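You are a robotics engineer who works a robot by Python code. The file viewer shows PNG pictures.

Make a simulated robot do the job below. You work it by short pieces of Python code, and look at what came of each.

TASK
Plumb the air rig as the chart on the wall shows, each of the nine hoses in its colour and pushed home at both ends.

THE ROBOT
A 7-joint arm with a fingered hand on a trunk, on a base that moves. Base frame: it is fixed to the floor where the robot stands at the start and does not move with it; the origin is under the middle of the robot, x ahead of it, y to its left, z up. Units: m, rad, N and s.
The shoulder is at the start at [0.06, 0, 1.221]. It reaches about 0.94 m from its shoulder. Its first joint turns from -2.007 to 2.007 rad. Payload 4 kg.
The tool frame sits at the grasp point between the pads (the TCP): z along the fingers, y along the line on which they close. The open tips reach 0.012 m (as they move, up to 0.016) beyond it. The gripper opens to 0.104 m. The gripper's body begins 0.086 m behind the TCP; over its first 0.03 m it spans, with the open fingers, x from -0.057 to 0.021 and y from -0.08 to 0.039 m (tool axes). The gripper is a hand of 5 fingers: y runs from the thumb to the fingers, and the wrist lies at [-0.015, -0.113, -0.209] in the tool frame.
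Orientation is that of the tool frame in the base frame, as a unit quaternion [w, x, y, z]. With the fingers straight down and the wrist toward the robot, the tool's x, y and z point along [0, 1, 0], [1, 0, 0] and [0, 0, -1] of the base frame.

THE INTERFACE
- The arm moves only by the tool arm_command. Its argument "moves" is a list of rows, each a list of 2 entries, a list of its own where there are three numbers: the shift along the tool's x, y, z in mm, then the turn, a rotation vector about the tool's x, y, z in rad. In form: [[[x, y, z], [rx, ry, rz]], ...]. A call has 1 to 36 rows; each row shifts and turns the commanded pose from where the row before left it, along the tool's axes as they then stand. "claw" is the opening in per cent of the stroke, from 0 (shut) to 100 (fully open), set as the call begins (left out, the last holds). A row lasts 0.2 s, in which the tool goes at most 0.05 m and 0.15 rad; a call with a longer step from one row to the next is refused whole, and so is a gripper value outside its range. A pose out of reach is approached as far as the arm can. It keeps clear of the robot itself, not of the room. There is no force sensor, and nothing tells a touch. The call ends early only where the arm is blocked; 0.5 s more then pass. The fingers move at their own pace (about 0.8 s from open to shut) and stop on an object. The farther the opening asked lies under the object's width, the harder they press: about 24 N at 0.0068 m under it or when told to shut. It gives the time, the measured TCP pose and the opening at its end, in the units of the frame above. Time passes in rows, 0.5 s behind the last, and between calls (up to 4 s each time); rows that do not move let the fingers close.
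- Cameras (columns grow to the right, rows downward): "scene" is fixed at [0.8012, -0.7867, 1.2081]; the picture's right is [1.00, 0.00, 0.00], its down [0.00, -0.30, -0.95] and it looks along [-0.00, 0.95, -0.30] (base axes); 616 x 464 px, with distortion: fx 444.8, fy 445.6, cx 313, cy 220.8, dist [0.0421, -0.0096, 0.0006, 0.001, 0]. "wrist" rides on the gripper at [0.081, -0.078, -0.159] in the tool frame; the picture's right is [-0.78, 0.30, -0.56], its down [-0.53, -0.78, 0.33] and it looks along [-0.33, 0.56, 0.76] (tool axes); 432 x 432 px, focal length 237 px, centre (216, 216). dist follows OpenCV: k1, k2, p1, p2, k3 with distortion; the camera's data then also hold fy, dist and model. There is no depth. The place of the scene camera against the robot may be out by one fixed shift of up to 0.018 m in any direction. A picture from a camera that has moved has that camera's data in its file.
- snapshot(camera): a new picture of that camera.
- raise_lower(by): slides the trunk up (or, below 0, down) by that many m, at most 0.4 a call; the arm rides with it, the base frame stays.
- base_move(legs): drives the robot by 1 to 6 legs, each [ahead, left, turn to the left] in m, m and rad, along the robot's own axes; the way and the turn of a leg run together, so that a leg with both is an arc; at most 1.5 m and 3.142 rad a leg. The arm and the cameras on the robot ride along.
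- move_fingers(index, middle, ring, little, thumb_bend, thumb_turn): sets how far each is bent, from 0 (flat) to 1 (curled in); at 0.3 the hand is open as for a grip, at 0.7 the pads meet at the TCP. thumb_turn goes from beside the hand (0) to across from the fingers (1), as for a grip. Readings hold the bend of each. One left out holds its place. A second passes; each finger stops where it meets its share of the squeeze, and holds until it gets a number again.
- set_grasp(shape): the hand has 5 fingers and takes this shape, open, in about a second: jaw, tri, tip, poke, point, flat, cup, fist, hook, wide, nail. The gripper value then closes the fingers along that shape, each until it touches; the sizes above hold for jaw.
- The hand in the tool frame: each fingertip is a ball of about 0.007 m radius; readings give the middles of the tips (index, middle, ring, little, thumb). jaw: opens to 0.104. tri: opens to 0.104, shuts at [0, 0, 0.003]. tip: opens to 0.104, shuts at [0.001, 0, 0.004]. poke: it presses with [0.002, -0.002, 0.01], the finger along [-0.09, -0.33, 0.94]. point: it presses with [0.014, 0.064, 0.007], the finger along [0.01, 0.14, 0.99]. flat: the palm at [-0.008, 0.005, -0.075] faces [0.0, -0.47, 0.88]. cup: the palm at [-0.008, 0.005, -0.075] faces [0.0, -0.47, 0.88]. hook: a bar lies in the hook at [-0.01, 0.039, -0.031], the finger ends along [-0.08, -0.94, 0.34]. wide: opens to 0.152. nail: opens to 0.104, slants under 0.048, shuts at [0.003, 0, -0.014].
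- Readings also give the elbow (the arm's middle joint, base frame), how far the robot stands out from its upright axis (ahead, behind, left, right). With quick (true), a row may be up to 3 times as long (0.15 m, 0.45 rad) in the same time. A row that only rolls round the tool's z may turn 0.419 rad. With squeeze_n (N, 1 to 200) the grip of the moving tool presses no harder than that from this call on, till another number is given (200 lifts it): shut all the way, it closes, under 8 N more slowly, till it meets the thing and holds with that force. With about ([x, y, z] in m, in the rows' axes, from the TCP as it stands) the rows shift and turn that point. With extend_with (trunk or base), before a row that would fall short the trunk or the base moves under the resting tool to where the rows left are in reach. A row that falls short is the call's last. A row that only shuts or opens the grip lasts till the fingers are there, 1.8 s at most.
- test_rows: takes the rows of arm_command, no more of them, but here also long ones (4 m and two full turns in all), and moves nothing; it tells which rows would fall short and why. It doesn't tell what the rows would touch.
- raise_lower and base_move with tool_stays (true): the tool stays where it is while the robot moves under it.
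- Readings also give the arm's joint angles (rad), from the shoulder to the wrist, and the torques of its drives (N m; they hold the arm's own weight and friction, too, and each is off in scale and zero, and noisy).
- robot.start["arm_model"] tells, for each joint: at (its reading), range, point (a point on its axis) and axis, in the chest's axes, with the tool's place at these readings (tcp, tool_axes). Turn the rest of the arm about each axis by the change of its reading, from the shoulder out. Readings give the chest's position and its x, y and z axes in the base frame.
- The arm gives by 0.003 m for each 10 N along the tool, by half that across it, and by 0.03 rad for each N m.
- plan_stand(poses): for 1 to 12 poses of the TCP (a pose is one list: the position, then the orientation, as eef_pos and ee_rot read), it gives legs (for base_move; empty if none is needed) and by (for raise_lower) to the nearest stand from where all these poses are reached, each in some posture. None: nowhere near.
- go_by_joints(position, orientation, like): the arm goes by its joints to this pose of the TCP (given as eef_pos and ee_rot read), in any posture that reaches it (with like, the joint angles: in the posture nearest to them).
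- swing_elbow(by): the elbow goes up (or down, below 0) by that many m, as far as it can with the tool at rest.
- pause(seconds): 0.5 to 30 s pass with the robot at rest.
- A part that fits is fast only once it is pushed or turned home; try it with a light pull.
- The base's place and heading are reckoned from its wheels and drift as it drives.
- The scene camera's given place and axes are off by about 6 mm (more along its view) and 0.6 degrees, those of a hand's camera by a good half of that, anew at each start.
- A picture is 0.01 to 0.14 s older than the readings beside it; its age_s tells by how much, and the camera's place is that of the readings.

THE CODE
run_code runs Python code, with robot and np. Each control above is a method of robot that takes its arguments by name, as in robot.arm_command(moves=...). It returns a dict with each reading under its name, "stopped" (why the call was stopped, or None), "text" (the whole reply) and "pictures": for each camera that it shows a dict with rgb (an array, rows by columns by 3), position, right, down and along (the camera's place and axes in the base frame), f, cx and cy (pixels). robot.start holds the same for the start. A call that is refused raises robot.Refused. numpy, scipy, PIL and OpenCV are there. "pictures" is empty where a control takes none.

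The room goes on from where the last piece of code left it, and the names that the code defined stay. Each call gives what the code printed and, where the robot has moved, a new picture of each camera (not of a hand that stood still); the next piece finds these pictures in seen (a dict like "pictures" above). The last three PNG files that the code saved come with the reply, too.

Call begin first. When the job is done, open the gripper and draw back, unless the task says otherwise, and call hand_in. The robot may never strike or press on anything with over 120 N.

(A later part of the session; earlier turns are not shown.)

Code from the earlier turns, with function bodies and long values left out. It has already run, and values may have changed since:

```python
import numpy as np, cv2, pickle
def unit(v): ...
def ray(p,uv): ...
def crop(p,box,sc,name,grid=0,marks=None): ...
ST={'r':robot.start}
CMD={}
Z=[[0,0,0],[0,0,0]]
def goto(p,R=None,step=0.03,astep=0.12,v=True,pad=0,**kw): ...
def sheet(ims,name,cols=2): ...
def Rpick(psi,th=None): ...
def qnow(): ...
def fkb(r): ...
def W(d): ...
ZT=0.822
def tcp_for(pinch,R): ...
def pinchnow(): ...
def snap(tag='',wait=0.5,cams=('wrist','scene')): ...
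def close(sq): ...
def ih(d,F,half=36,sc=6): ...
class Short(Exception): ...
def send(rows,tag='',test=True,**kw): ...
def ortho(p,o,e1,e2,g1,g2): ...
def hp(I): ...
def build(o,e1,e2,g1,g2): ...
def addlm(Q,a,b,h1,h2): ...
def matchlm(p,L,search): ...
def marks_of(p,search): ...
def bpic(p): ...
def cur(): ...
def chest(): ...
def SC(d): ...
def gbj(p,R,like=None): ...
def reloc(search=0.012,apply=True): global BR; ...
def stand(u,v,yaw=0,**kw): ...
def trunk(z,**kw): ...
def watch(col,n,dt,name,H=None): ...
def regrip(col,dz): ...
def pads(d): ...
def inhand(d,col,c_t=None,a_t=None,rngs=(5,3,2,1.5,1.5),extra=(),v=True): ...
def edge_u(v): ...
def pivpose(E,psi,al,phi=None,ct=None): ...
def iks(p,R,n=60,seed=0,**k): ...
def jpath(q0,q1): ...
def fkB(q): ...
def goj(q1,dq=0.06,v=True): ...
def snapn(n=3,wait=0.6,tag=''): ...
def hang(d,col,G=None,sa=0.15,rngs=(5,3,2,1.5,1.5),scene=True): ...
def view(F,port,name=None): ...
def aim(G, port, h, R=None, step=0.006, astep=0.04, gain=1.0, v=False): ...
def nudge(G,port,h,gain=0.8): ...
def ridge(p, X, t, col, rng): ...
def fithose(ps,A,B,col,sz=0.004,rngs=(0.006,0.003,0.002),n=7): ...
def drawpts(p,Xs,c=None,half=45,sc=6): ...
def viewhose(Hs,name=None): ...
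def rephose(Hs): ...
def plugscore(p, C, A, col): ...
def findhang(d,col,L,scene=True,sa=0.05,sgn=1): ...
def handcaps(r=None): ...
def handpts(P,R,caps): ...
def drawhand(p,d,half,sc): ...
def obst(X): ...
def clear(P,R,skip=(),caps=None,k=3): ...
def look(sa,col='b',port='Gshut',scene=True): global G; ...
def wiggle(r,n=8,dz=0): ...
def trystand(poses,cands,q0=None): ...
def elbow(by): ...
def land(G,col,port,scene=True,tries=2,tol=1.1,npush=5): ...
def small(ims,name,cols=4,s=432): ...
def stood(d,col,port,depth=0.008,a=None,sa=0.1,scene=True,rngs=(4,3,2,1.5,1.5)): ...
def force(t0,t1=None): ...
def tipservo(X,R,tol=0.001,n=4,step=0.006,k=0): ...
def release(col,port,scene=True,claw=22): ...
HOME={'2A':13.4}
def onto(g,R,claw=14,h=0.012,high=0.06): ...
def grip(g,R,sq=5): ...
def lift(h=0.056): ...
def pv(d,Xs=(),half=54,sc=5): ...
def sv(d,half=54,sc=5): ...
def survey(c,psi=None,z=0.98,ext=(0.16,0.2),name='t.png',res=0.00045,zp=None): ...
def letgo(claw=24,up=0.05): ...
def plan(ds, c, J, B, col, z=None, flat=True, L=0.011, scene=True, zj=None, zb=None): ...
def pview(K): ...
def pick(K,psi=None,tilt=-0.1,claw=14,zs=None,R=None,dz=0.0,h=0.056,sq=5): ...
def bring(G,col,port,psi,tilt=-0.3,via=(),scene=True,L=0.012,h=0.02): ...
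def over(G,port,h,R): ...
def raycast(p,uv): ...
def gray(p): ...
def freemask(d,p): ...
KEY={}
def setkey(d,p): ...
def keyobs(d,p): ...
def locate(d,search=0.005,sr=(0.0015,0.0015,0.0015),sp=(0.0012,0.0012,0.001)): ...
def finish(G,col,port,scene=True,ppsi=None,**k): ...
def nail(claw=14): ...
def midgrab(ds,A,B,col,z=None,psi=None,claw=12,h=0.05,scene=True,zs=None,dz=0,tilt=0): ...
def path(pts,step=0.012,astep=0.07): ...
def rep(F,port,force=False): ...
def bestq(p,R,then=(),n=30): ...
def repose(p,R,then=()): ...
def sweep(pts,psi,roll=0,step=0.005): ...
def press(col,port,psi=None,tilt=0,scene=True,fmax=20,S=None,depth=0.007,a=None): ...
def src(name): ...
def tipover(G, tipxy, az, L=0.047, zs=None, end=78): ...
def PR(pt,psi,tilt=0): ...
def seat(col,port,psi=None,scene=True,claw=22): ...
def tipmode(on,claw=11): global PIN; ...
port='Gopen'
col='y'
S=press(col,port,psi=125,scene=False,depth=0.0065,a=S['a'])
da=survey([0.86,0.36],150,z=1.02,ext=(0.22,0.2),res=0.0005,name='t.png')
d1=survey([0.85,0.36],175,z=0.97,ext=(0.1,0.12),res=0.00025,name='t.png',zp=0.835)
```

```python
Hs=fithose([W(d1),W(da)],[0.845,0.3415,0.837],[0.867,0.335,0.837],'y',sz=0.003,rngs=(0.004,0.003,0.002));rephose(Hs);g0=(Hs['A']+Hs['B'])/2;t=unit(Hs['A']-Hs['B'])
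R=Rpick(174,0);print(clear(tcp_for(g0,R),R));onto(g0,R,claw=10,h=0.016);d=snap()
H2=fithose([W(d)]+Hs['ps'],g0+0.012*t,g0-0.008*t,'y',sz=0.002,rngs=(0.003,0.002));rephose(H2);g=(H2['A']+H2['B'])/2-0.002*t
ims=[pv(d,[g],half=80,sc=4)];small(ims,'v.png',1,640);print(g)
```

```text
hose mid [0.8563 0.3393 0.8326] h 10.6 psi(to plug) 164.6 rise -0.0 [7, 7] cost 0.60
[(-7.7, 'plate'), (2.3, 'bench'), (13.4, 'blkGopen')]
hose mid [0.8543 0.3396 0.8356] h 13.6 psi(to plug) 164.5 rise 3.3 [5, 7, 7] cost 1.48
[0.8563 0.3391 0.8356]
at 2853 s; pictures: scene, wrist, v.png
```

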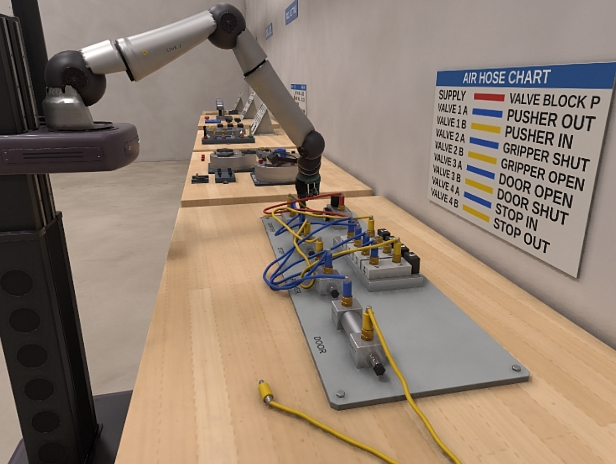

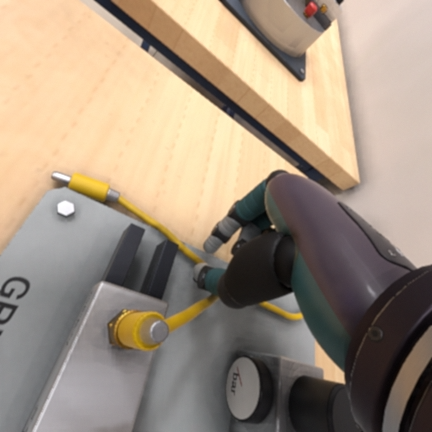

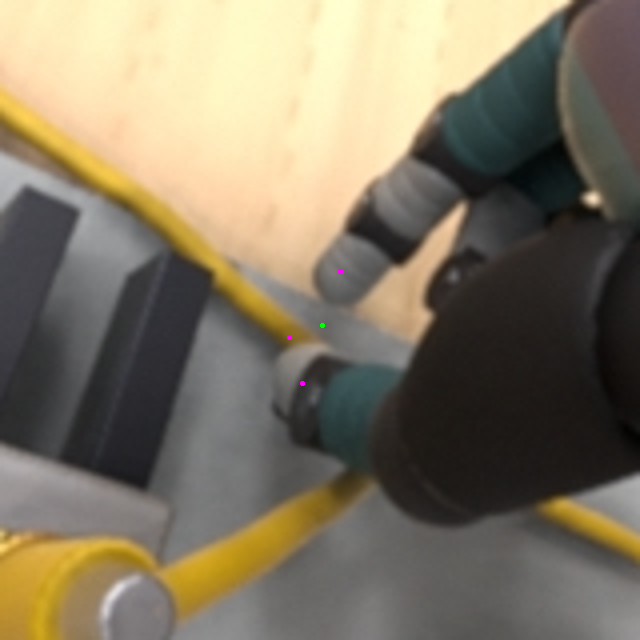

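```python
g[2]=0.8378
grip(g,R,sq=6);d=snap();ims=[pv(d,half=80,sc=4)]
goto(CMD['p']+[0,0.008,0.012],step=0.004,v=False);goto(CMD['p']+[-0.005,0.03,0.02],step=0.006,v=False);d=snap();ims+=[crop(W(d),(0,0,432,432),2,None)]
small(ims,'v.png',2,640)
```

```text
pinch err [ 0.3 -0.4  0.6] q [-0.18  1.25 -0.1   1.28  1.14  0.8  -2.22]
closed 0.0004 [0.0007, 0.0108, 0.0048] [-0.0001, -0.0038, 0.0037]
at 2861 s; pictures: scene, wrist, v.png
```

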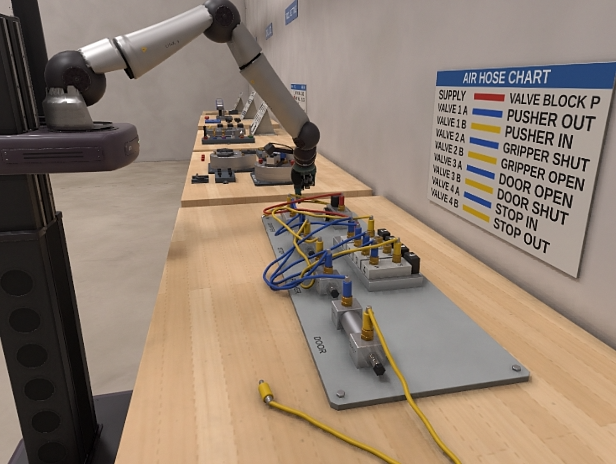

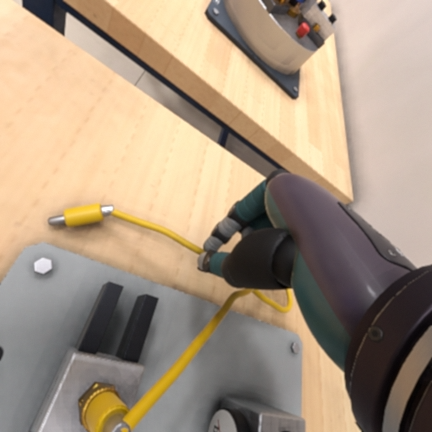

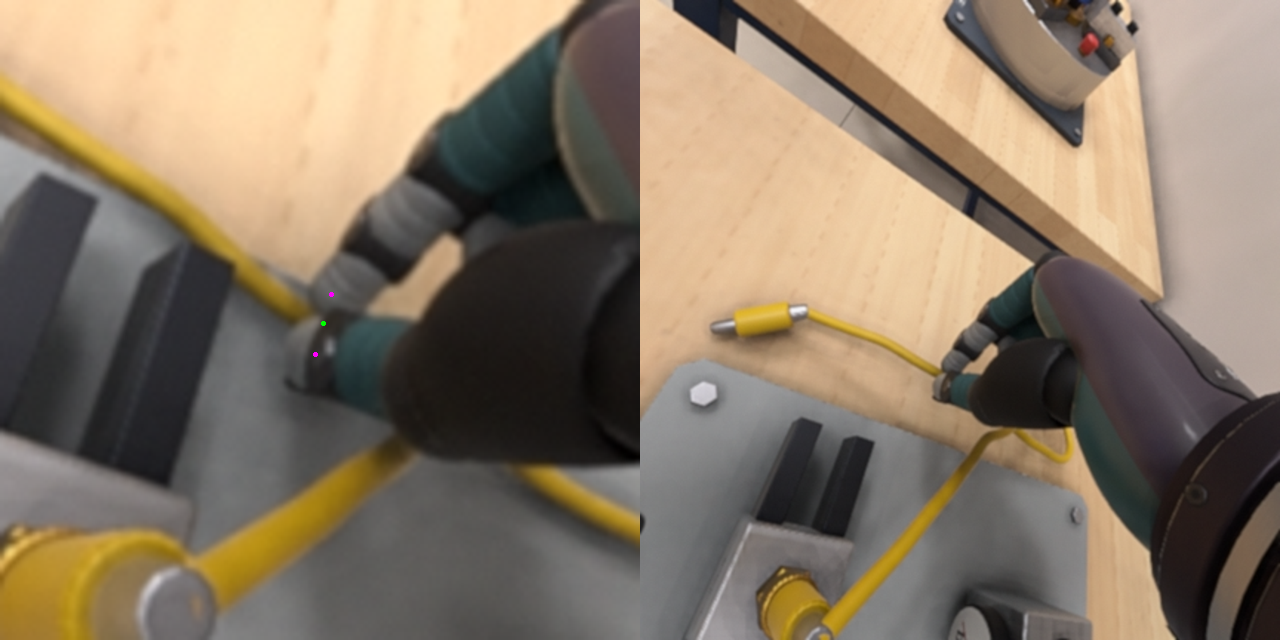

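```python
ims=[]
for pt,ps_ in (((0.81,0.44,0.895),170),((0.73,0.46,0.90),165)):
    path([(pt,ps_)],step=0.008);d=snap(wait=1);ims+=[crop(W(d),(0,0,432,432),1,None).resize((600,600))]
ims+=[crop(SC(d),(220,130,370,280),4,None)]
sheet(ims,'v.png',3);print(ST['r']['fingertips'][0],ST['r']['fingertips'][4])
```

```text
[0.0007, 0.0108, 0.0048] [0.0004, -0.0035, 0.0036]
at 2869 s; pictures: scene, wrist, v.png
```

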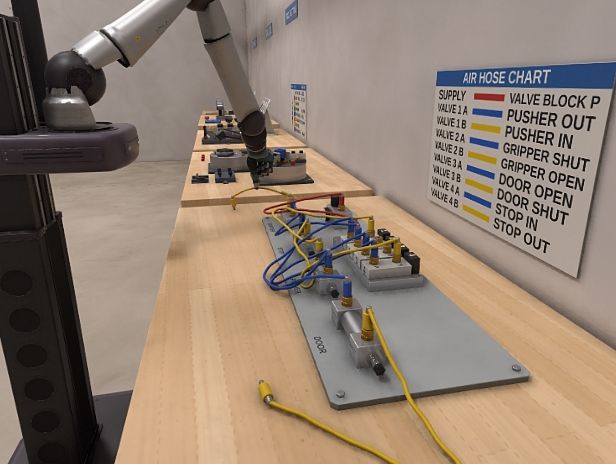

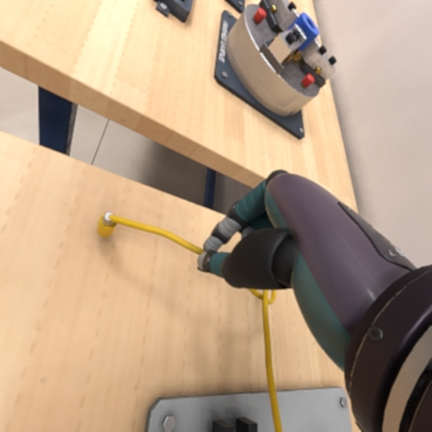

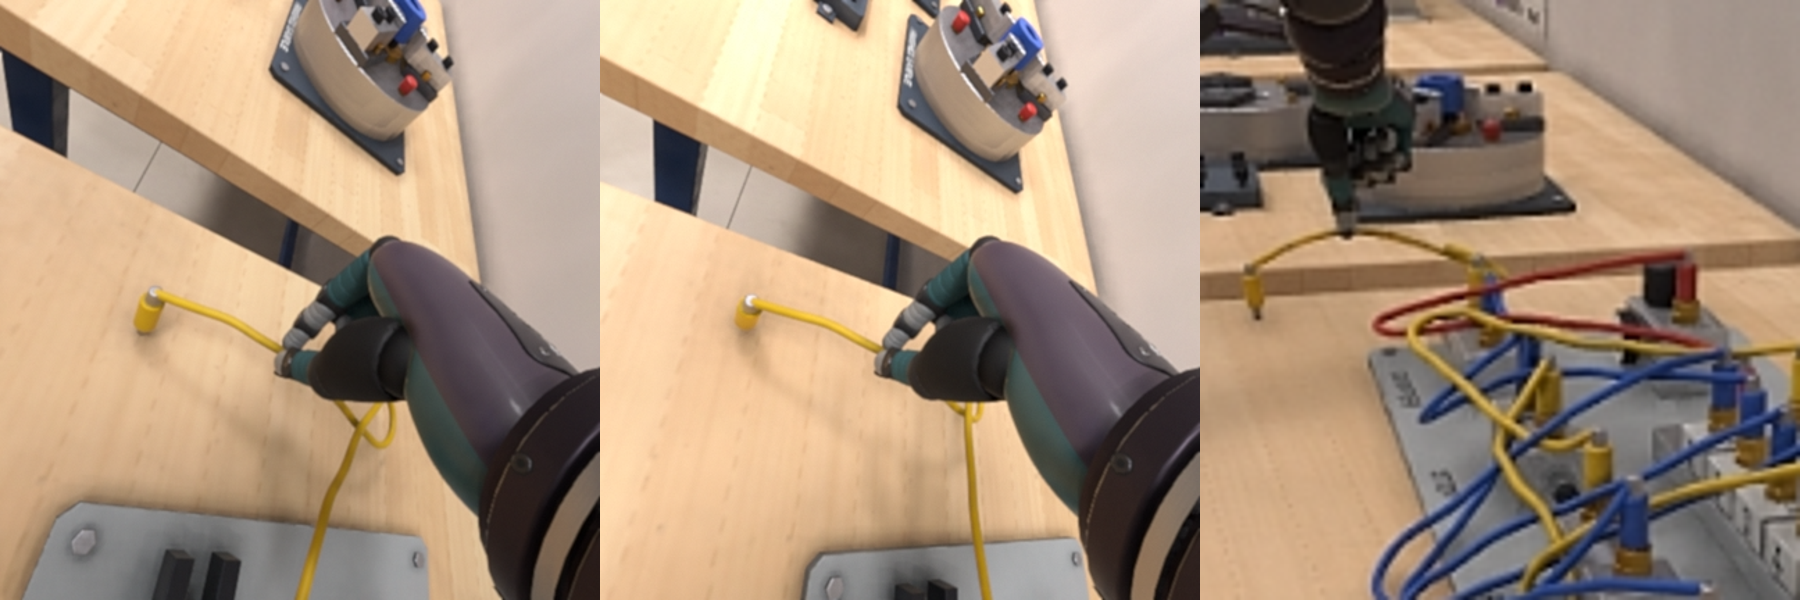

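```python
ims=[]
for pt,ps_ in (((0.73,0.45,0.97),175),((0.71,0.44,1.04),185)):
    path([(pt,ps_)],step=0.008);d=snap(wait=1);ims+=[crop(W(d),(0,0,432,432),1,None).resize((480,480)),crop(SC(d),(200,90,360,250),3,None)]
sheet(ims,'v.png',4);print(ST['r']['fingertips'][0],ST['r']['fingertips'][4],qnow().round(2))
```

```text
[0.0007, 0.0108, 0.0048] [0.0004, -0.0035, 0.0036] [-0.45  0.62 -0.07  1.78  1.    0.8  -2.  ]
at 2876 s; pictures: scene, wrist, v.png
```

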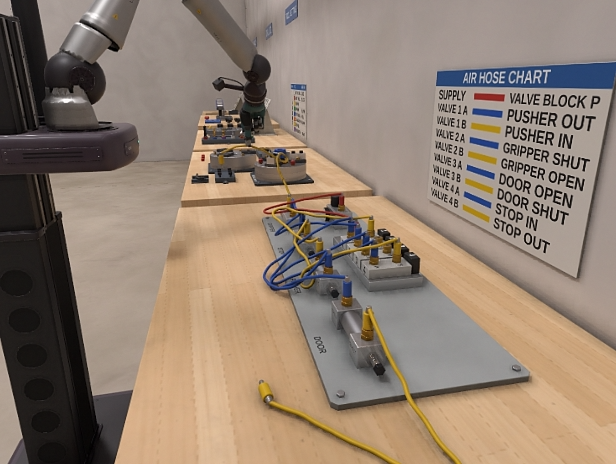

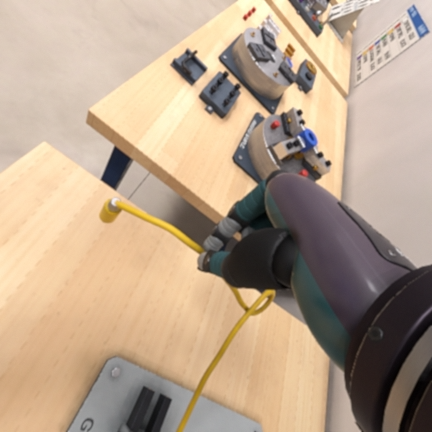

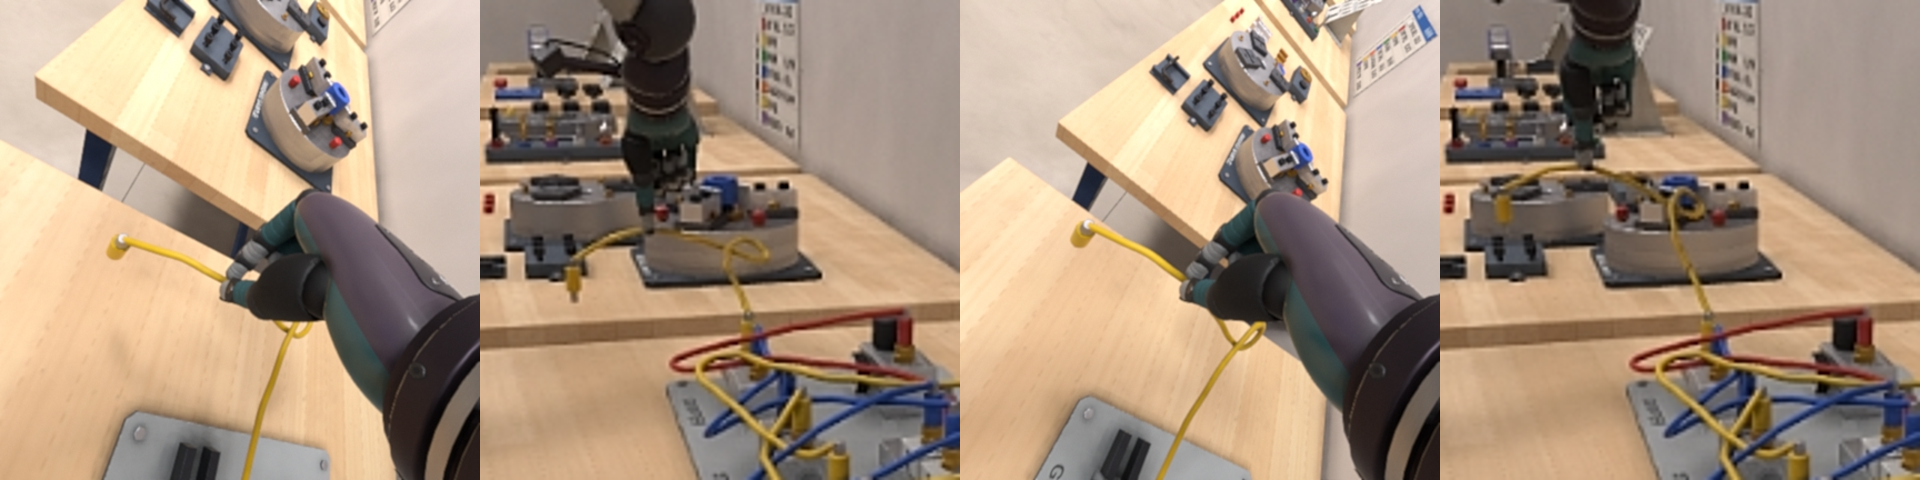

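```python
path([((0.69,0.43,0.96),180),((0.665,0.42,0.90),178),((0.675,0.42,0.87),178),((0.70,0.42,0.845),178),((0.705,0.42,0.836),178)],step=0.008);d=snap(wait=1)
ims=[crop(W(d),(0,0,432,432),1,None).resize((480,480)),crop(SC(d),(200,130,360,290),3,None)]
letgo(claw=24,up=0.07)
da=survey([0.78,0.40],150,z=1.03,ext=(0.24,0.2),res=0.0005,name='t.png');ims+=[crop(SC(da),(200,130,360,290),3,None)]
sheet(ims,'v.png',3)
```

```text
q [-0.43  0.64 -0.14  1.79  1.25  0.52 -1.78]
at 2895 s; pictures: scene, wrist, t.png, v.png
```

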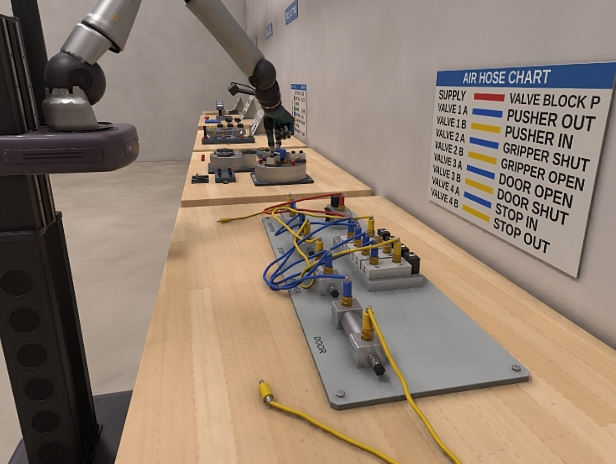

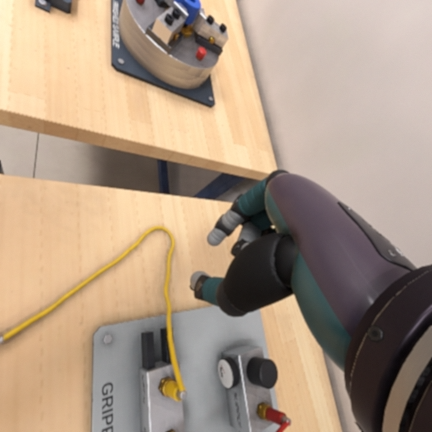

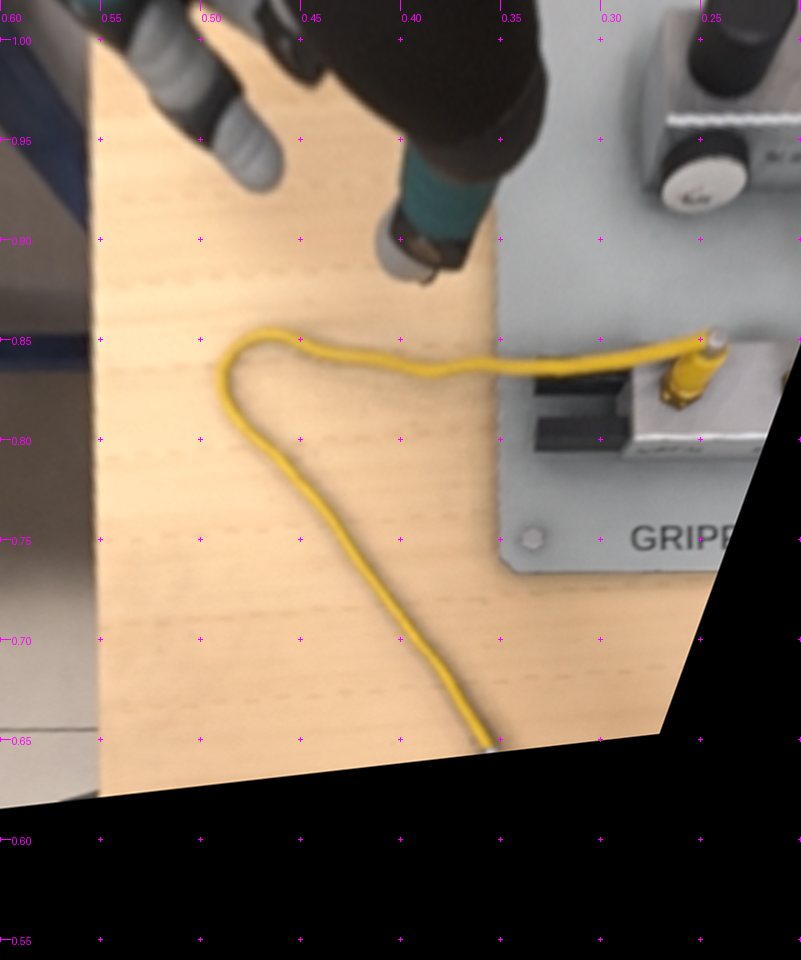

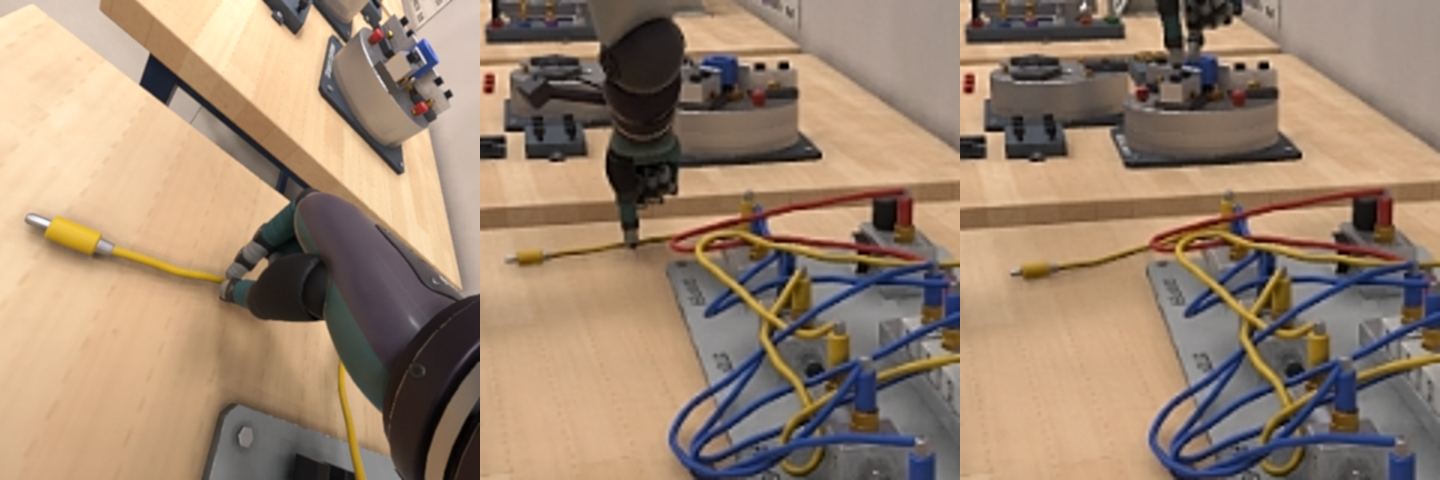

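```python
tipmode(False);goto([0.74,0.33,1.05],Rpick(90,0),v=False)
stand(0.17,0.27);KEY.clear();goto([0.76,0.17,1.05],Rpick(85,0),v=False);d=reloc()
d1=survey([0.67,0.35],35,z=0.94,ext=(0.12,0.14),res=0.0003,name='t.png')
```

```text
stand [0.1675 0.2718 1.2244] tool [0.6362 0.4463 1.0504]
reloc [-0.6  0.1 -4.6 -0.  -1.5 -0.2] 18.0 res 0.07
q [-0.36  0.79  0.04  1.93  1.87 -0.7  -0.66]
at 2910 s; pictures: scene, wrist, t.png
```

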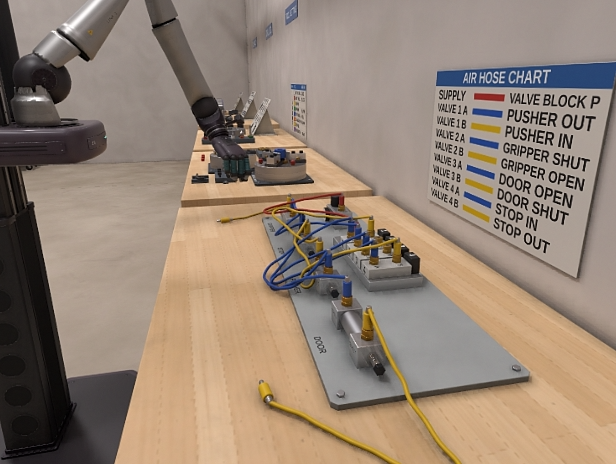

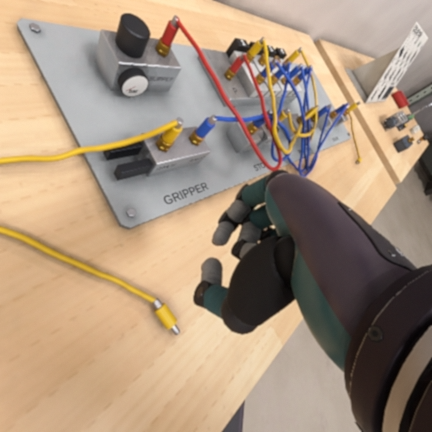

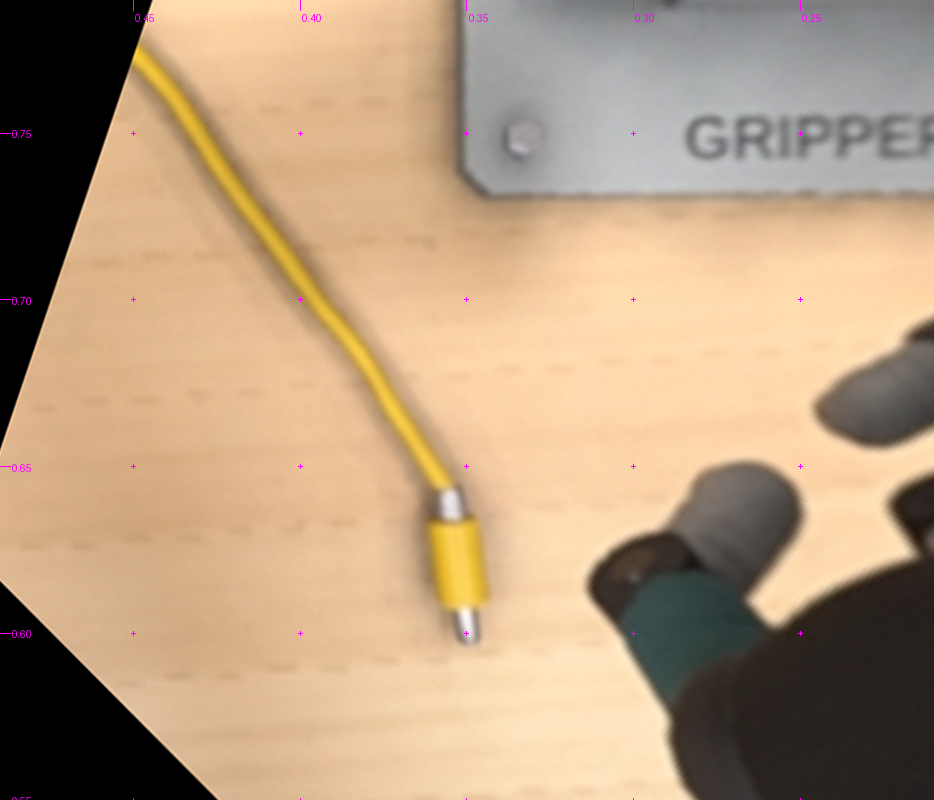

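```python
ims=midgrab([d1,da],(0.690,0.389),(0.670,0.374),'y',z=ZT+0.004,psi=36,claw=11,h=0.06,scene=False)
small(ims,'v.png',3,480);print(ST['r']['fingertips'][0],ST['r']['fingertips'][4])
```

```text
hose mid [0.6812 0.3794 0.8245] h 2.5 psi(to plug) 34.3 rise 0.0 [7, 3] cost 2.50
hose mid [0.6814 0.379  0.8245] h 2.5 psi(to plug) 39.8 rise -0.0 [4, 6, 3] cost 1.55
pinch err [0.6 0.2 1.8] q [-0.44  1.17  0.03  1.7   1.76 -0.68 -0.45]
closed 0.0 [0.0034, 0.0035, -0.0142] [0.0027, -0.0118, -0.0147]
[0.0034, 0.0035, -0.0142] [0.0027, -0.0118, -0.0147]
at 2922 s; pictures: scene, wrist, v.png
```

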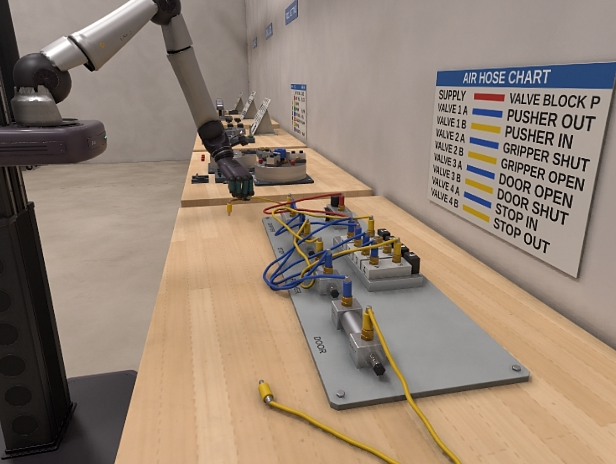

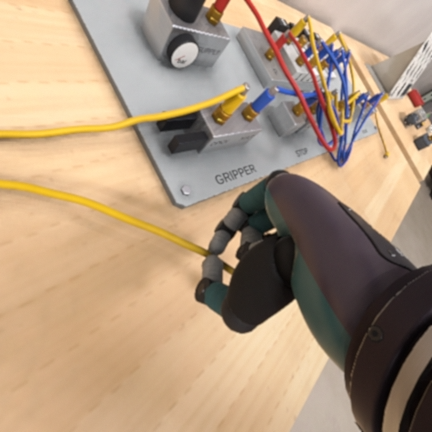

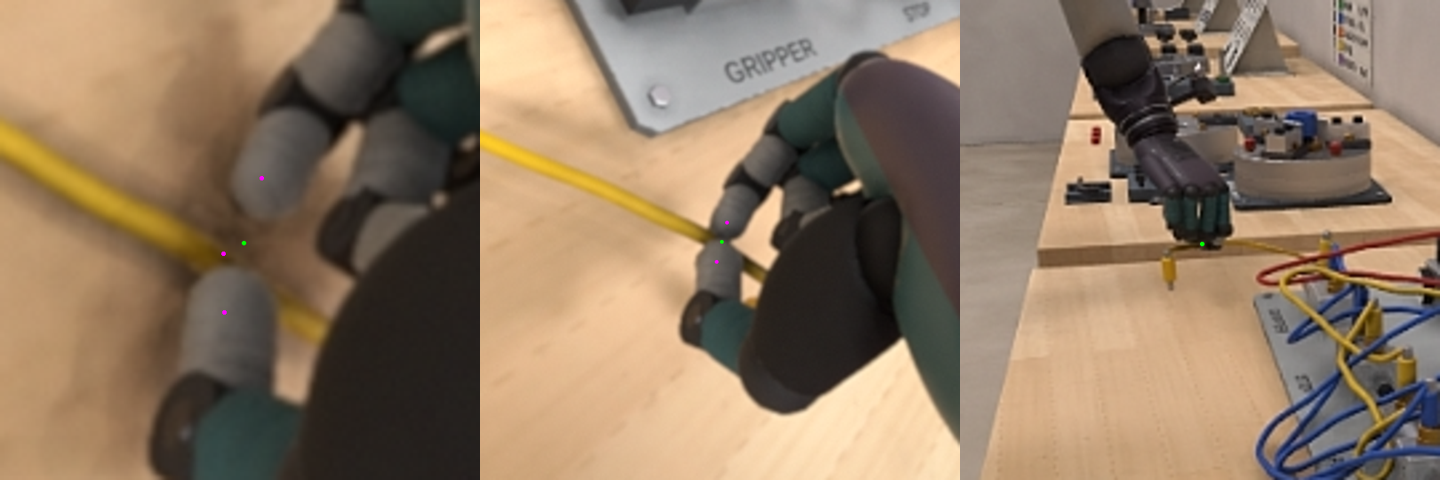

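```python
path([((0.635,0.31,0.89),55),((0.615,0.22,0.89),80),((0.625,0.13,0.888),100)],step=0.01);d=snap(wait=1.5)
ims=[crop(W(d),(0,0,432,432),1,None).resize((600,600)),crop(SC(d),(160,160,310,310),4,None,grid=10)];sheet(ims,'v.png',2);print(pinchnow())
```

```text
[0.6236 0.1319 0.8879]
at 2934 s; pictures: scene, wrist, v.png
```

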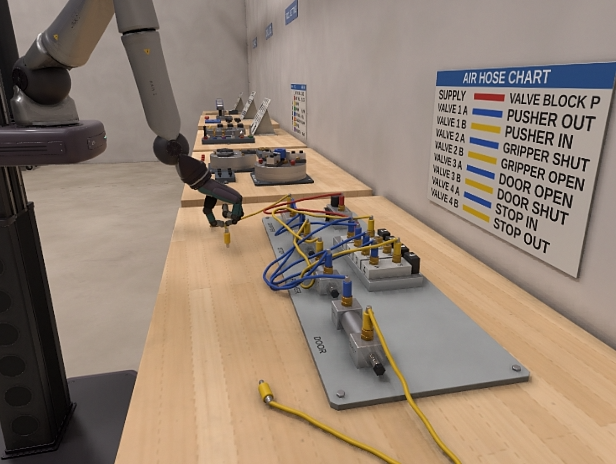

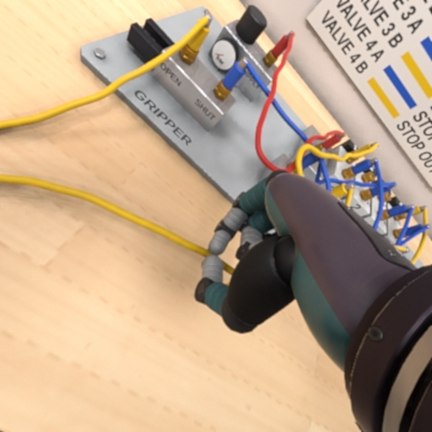

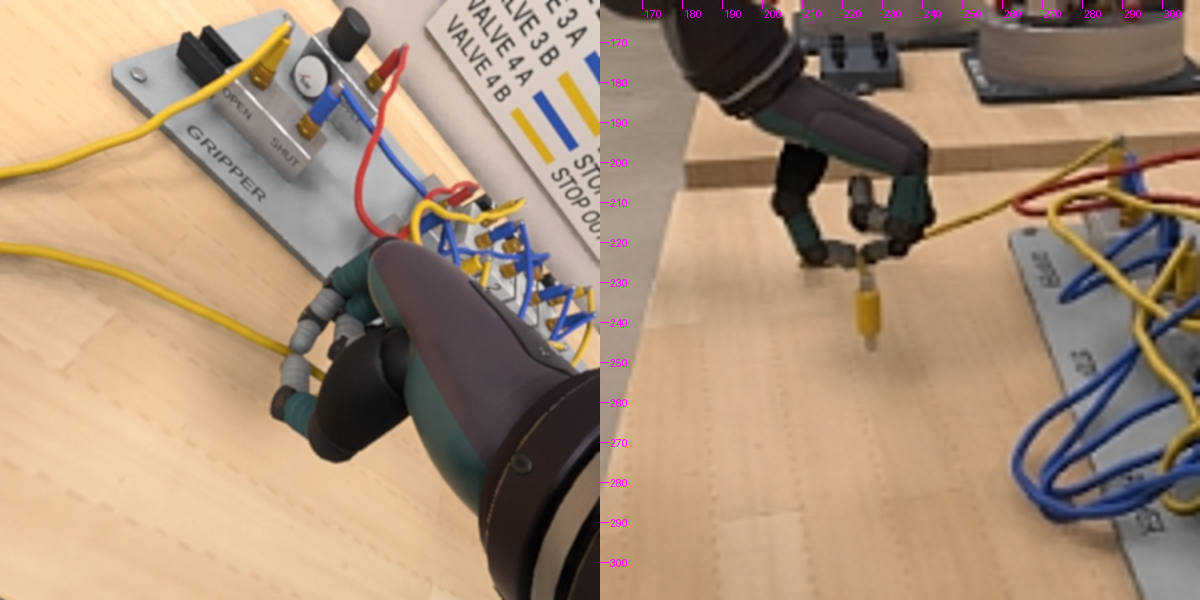

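```python
o,dr=ray(SC(d),(226.7,246.7));tip=o+dr*(0.088-o[1])/dr[1];print(tip)
G={'tip':tip};tipover(G,(0.645,0.07),-20,end=76);goto(CMD['p']+[0,0,0.832-pinchnow()[2]],step=0.003,v=False)
send([Z]*5,claw=36);d=snap(wait=0.5);ims=[pv(d,half=108,sc=3)]
goto(CMD['p']+[0,0,0.015],step=0.004,v=False);goto(CMD['p']+[0,0,0.04],step=0.01,v=False);send([Z]*3,claw=11)
da=survey([0.62,0.07],90,z=1.0,ext=(0.2,0.3),res=0.0006,name='t.png');sheet(ims,'v.png')
```

```text
[0.6226 0.088  0.8424]
pinch [0.607  0.1261 0.8298]
q [ 0.9   0.6   0.26  2.05 -1.58 -0.26  0.93]
at 2952 s; pictures: scene, wrist, t.png, v.png
```

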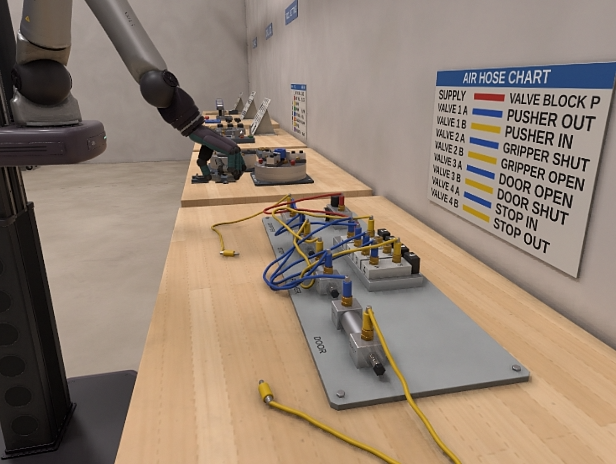

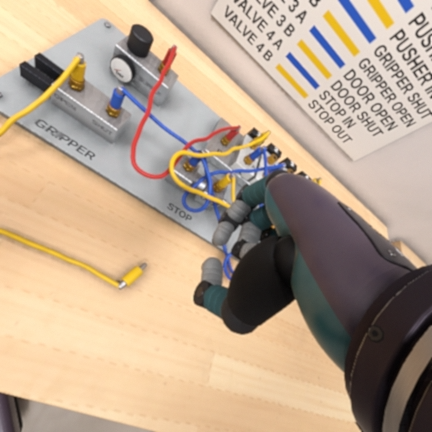

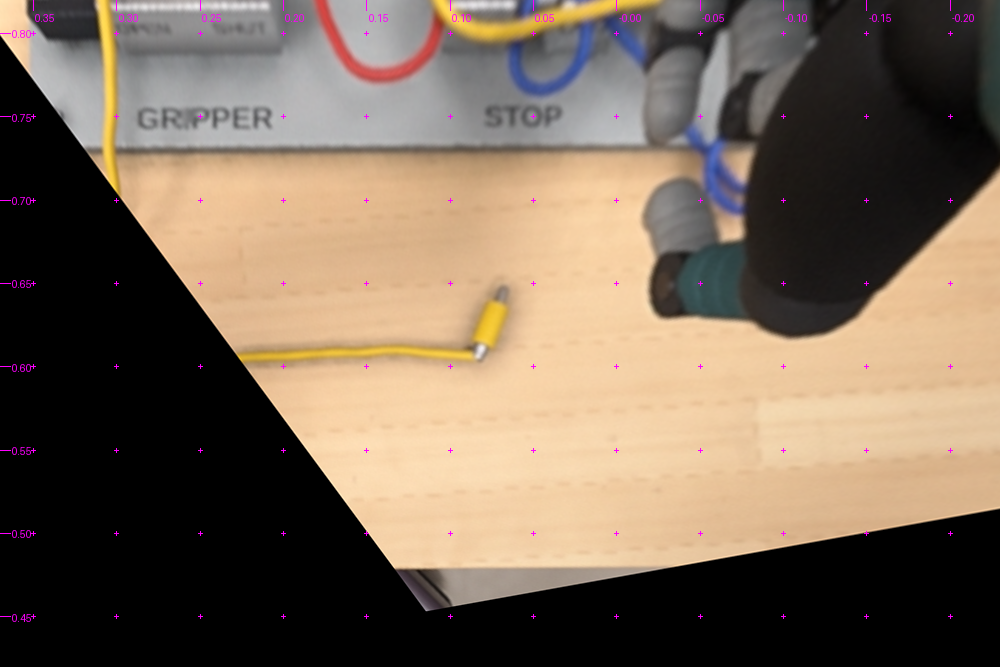

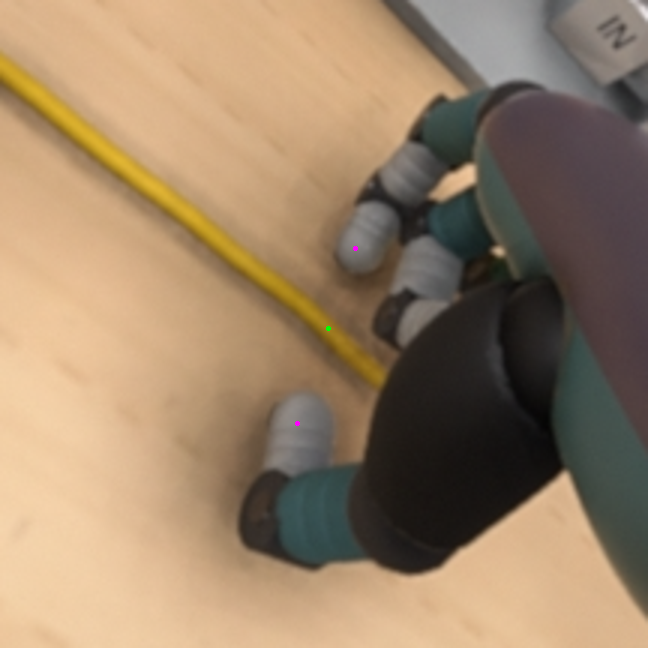

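```python
g=np.array([0.607,0.096,0.828])
poses=[PR((0.68,0.2,1.05),30),PR((0.64,0.12,1.02),-30),PR(g+[0,0,0.1],-80,0),PR(g,-80,-0.1),PR(g+[0,0,0.08],-80,-0.1),PR((0.66,0.04,1.02),-55),PR((0.74,0.0,1.1),-25)]
trystand(poses,[(0.17,0.27,1.22),(0.2,0.42,1.22),(0.22,0.36,1.22),(0.25,0.45,1.22)])
```

```text
(0.17, 0.27, 1.22) [-0.9, 0.8, -1.0, 2.0, 0.2, 0.4, 1.0] e0 m0.49 | [-0.7, 1.1, -1.2, 1.7, 0.4, 1.0, 1.6] e0 m0.67 | [-0.4, 1.4, -1.1, 1.5, 0.7, 1.4, 2.1] e0 m0.59 | [-0.3, 1.6, -1.0, 1.3, 0.8, 1.4, 2.1] e0 m0.60 | [-0.3, 1.4, -1.0, 1.4, 0.7, 1.4, 2.1] e0 m0.57 | [-0.3, 1.2, -1.1, 1.4, 0.5, 1.3, 1.8] e0 m0.58 | [-0.3, 1.1, -1.1, 1.2, 0.3, 1.2, 1.4] e0 m0.69
(0.2, 0.42, 1.22) [-0.2, 0.6, -0.7, 2.0, -0.5, 0.2, 1.2] e0 m0.61 | [-0.2, 0.9, -0.8, 1.7, 0.0, 0.8, 1.7] e0 m0.65 | [0.0, 1.4, -1.0, 1.4, 0.5, 1.3, 2.0] e0 m0.72 | [0.1, 1.6, -1.0, 1.2, 0.7, 1.3, 2.0] e0 m0.70 | [0.0, 1.4, -1.0, 1.3, 0.6, 1.4, 1.9] e0 m0.63 | [0.0, 1.3, -1.1, 1.3, 0.4, 1.2, 1.7] e0 m0.64 | [0.1, 1.1, -1.0, 1.1, 0.3, 1.1, 1.3] e0 m0.79
(0.22, 0.36, 1.22) [-0.6, 0.6, -0.9, 2.1, 0.1, 0.2, 0.8] e0 m0.46 | [-0.5, 1.1, -1.1, 1.8, 0.4, 0.8, 1.4] e0 m0.53 | [-0.2, 1.4, -1.1, 1.6, 0.7, 1.3, 2.0] e0 m0.73 | [-0.1, 1.6, -1.0, 1.4, 0.8, 1.3, 2.0] e0 m0.73 | [-0.1, 1.4, -1.0, 1.5, 0.7, 1.3, 1.9] e0 m0.68 | [-0.2, 1.2, -1.2, 1.5, 0.5, 1.2, 1.6] e0 m0.69 | [-0.1, 1.1, -1.1, 1.3, 0.3, 1.0, 1.3] e0 m0.83
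(0.25, 0.45, 1.22) [-0.1, 0.5, -0.7, 2.1, -0.4, 0.0, 1.0] e0 m0.52 | [-0.1, 0.9, -0.9, 1.8, 0.1, 0.6, 1.5] e0 m0.54 | [0.1, 1.3, -1.0, 1.5, 0.5, 1.2, 1.9] e0 m0.83 | [0.1, 1.6, -1.0, 1.3, 0.7, 1.2, 1.9] e0 m0.79 | [0.1, 1.4, -1.0, 1.4, 0.6, 1.3, 1.8] e0 m0.72 | [0.0, 1.3, -1.1, 1.4, 0.5, 1.1, 1.5] e0 m0.73 | [0.1, 1.1, -1.1, 1.2, 0.3, 1.0, 1.2] e0 m0.90
at 2952 s; pictures: none, as the robot has not moved
```

```python
goto([0.68,0.15,1.08],Rpick(70,0),v=False);stand(0.22,0.36);KEY.clear();goto([0.76,0.17,1.06],Rpick(60,0),v=False);d=reloc()
repose(*poses[0],then=poses[1:4])
goto(*poses[1],v=False);goto(*PR((0.61,0.1,1.0),-80),v=False)
d1=survey([0.61,0.10],-80,z=0.92,ext=(0.09,0.12),res=0.00025,name='t.png')
```

```text
stand [0.2197 0.3595 1.2253] tool [0.7299 0.2378 1.079 ]
reloc [-1.  -0.4  1.6  0.5 -1.8  0. ] 18.0 res 0.06
best 1.66 [-0.4   0.55 -0.7   2.14 -0.85  0.21  1.71]
gbj [0.678  0.198  1.0354] err [ 0.2  1.2 -0.2] [-0.004  0.001  0.003] q [-0.4   0.55 -0.71  2.14 -0.81  0.2   1.67]
q [ 0.04  1.09 -0.61  1.58  0.16  1.12  2.36]
at 2966 s; pictures: scene, wrist, t.png
```

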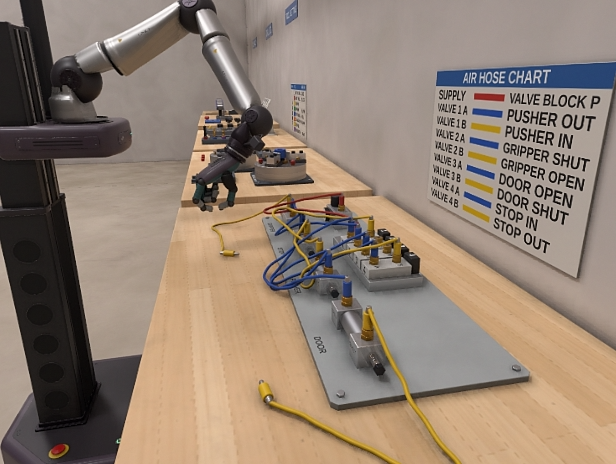

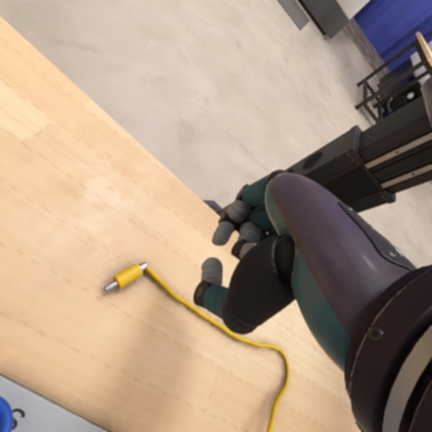

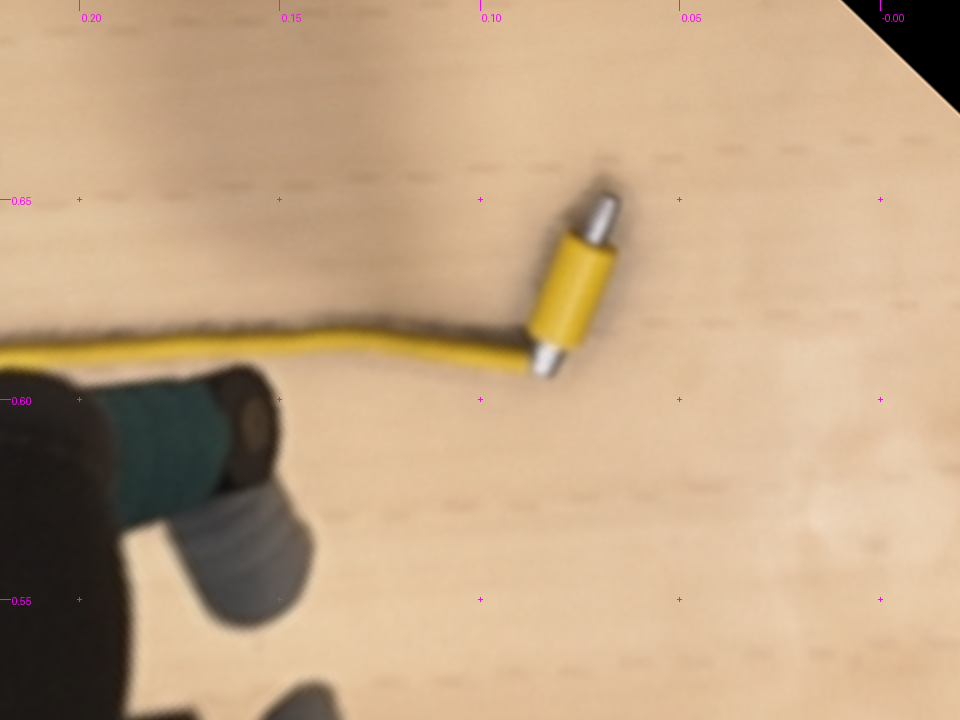

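```python
K=plan([d1],(0.6275,0.0765),(0.608,0.0845),(0.6135,0.115),'y',scene=False,L=0.0115)
K['g'][2]=ZT+0.0052
G=pick(K,psi=-88,claw=11,tilt=-0.1)
small(pview(K)+G['ims'],'v.png',5,360)
```

```text
plug [0.6275 0.0766 0.8292] [ 0.92 -0.39 -0.01] [40] 0.82 | g [0.6121 0.0963 0.8286] psi -96 [7] 0.01
shift [ 0.5 -0.1  0. ] [27] 0.42
pinch err [0.5 0.3 0. ] q [ 0.2   1.36 -0.51  1.31  0.29  1.17  2.38]
closed 0.0016 [0.0034, 0.0063, -0.0138] [0.0028, -0.0104, -0.0153]
hang 0.84 [ 15.6  -2.  -21.1] [ 0.05 -0.08 -1.  ] [21, 23] 0.97 tips [0.0033, 0.0074, -0.0129] [0.0028, -0.0104, -0.0153]
at 2981 s; pictures: scene, wrist, v.png
```

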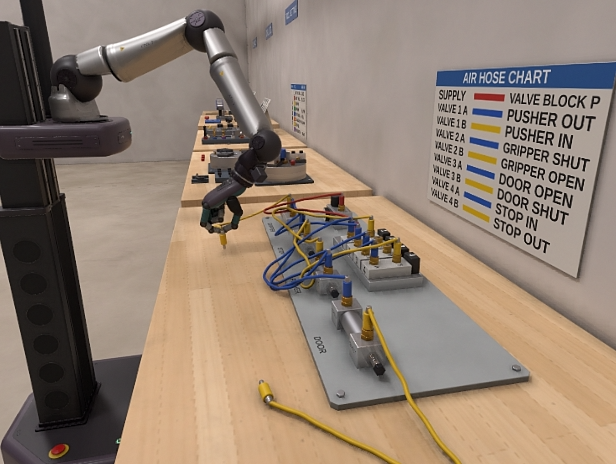

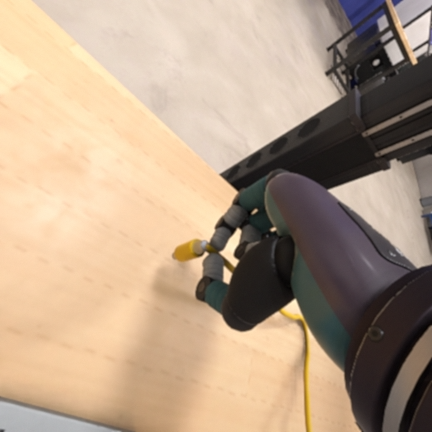

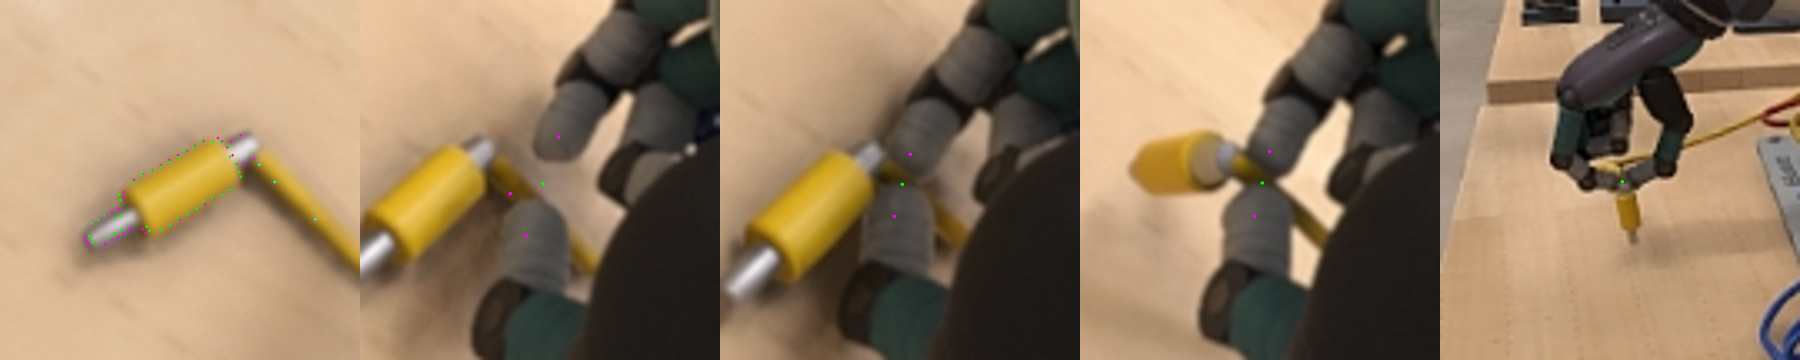

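```python
path([((0.625,0.085,0.99),-78),((0.68,0.06,1.12),-50),((0.76,0.03,1.17),-22)],step=0.012);d=snap();ims=[crop(SC(d),(150,60,430,320),2,None)];print(qnow().round(2))
stand(0.27,0.02,tool_stays=True);KEY.clear();print(qnow().round(2))
path([((0.84,-0.02,1.13),5)]);d=reloc();ims+=[crop(SC(d),(150,60,430,320),2,None),crop(W(d),(0,0,432,432),1,None)]
sheet(ims,'v.png',3);print(qnow().round(2),ST['r']['fingertips'][0],ST['r']['fingertips'][4])
```

```text
[ 0.05  0.77 -0.6   1.25 -0.26  1.16  1.56]
stand [0.2719 0.0239 1.2245] tool [0.7594 0.0379 1.157 ]
[-0.65  0.55 -0.54  1.58 -0.29  1.43  2.18]
reloc [-0.  -0.  -2.  -3.  -1.8  0.1] 2.0 res 0.06
[-0.47  0.63 -0.49  1.57 -0.42  1.03  1.79] [0.0033, 0.0074, -0.0129] [0.0028, -0.0104, -0.0153]
at 3006 s; pictures: scene, wrist, v.png
```

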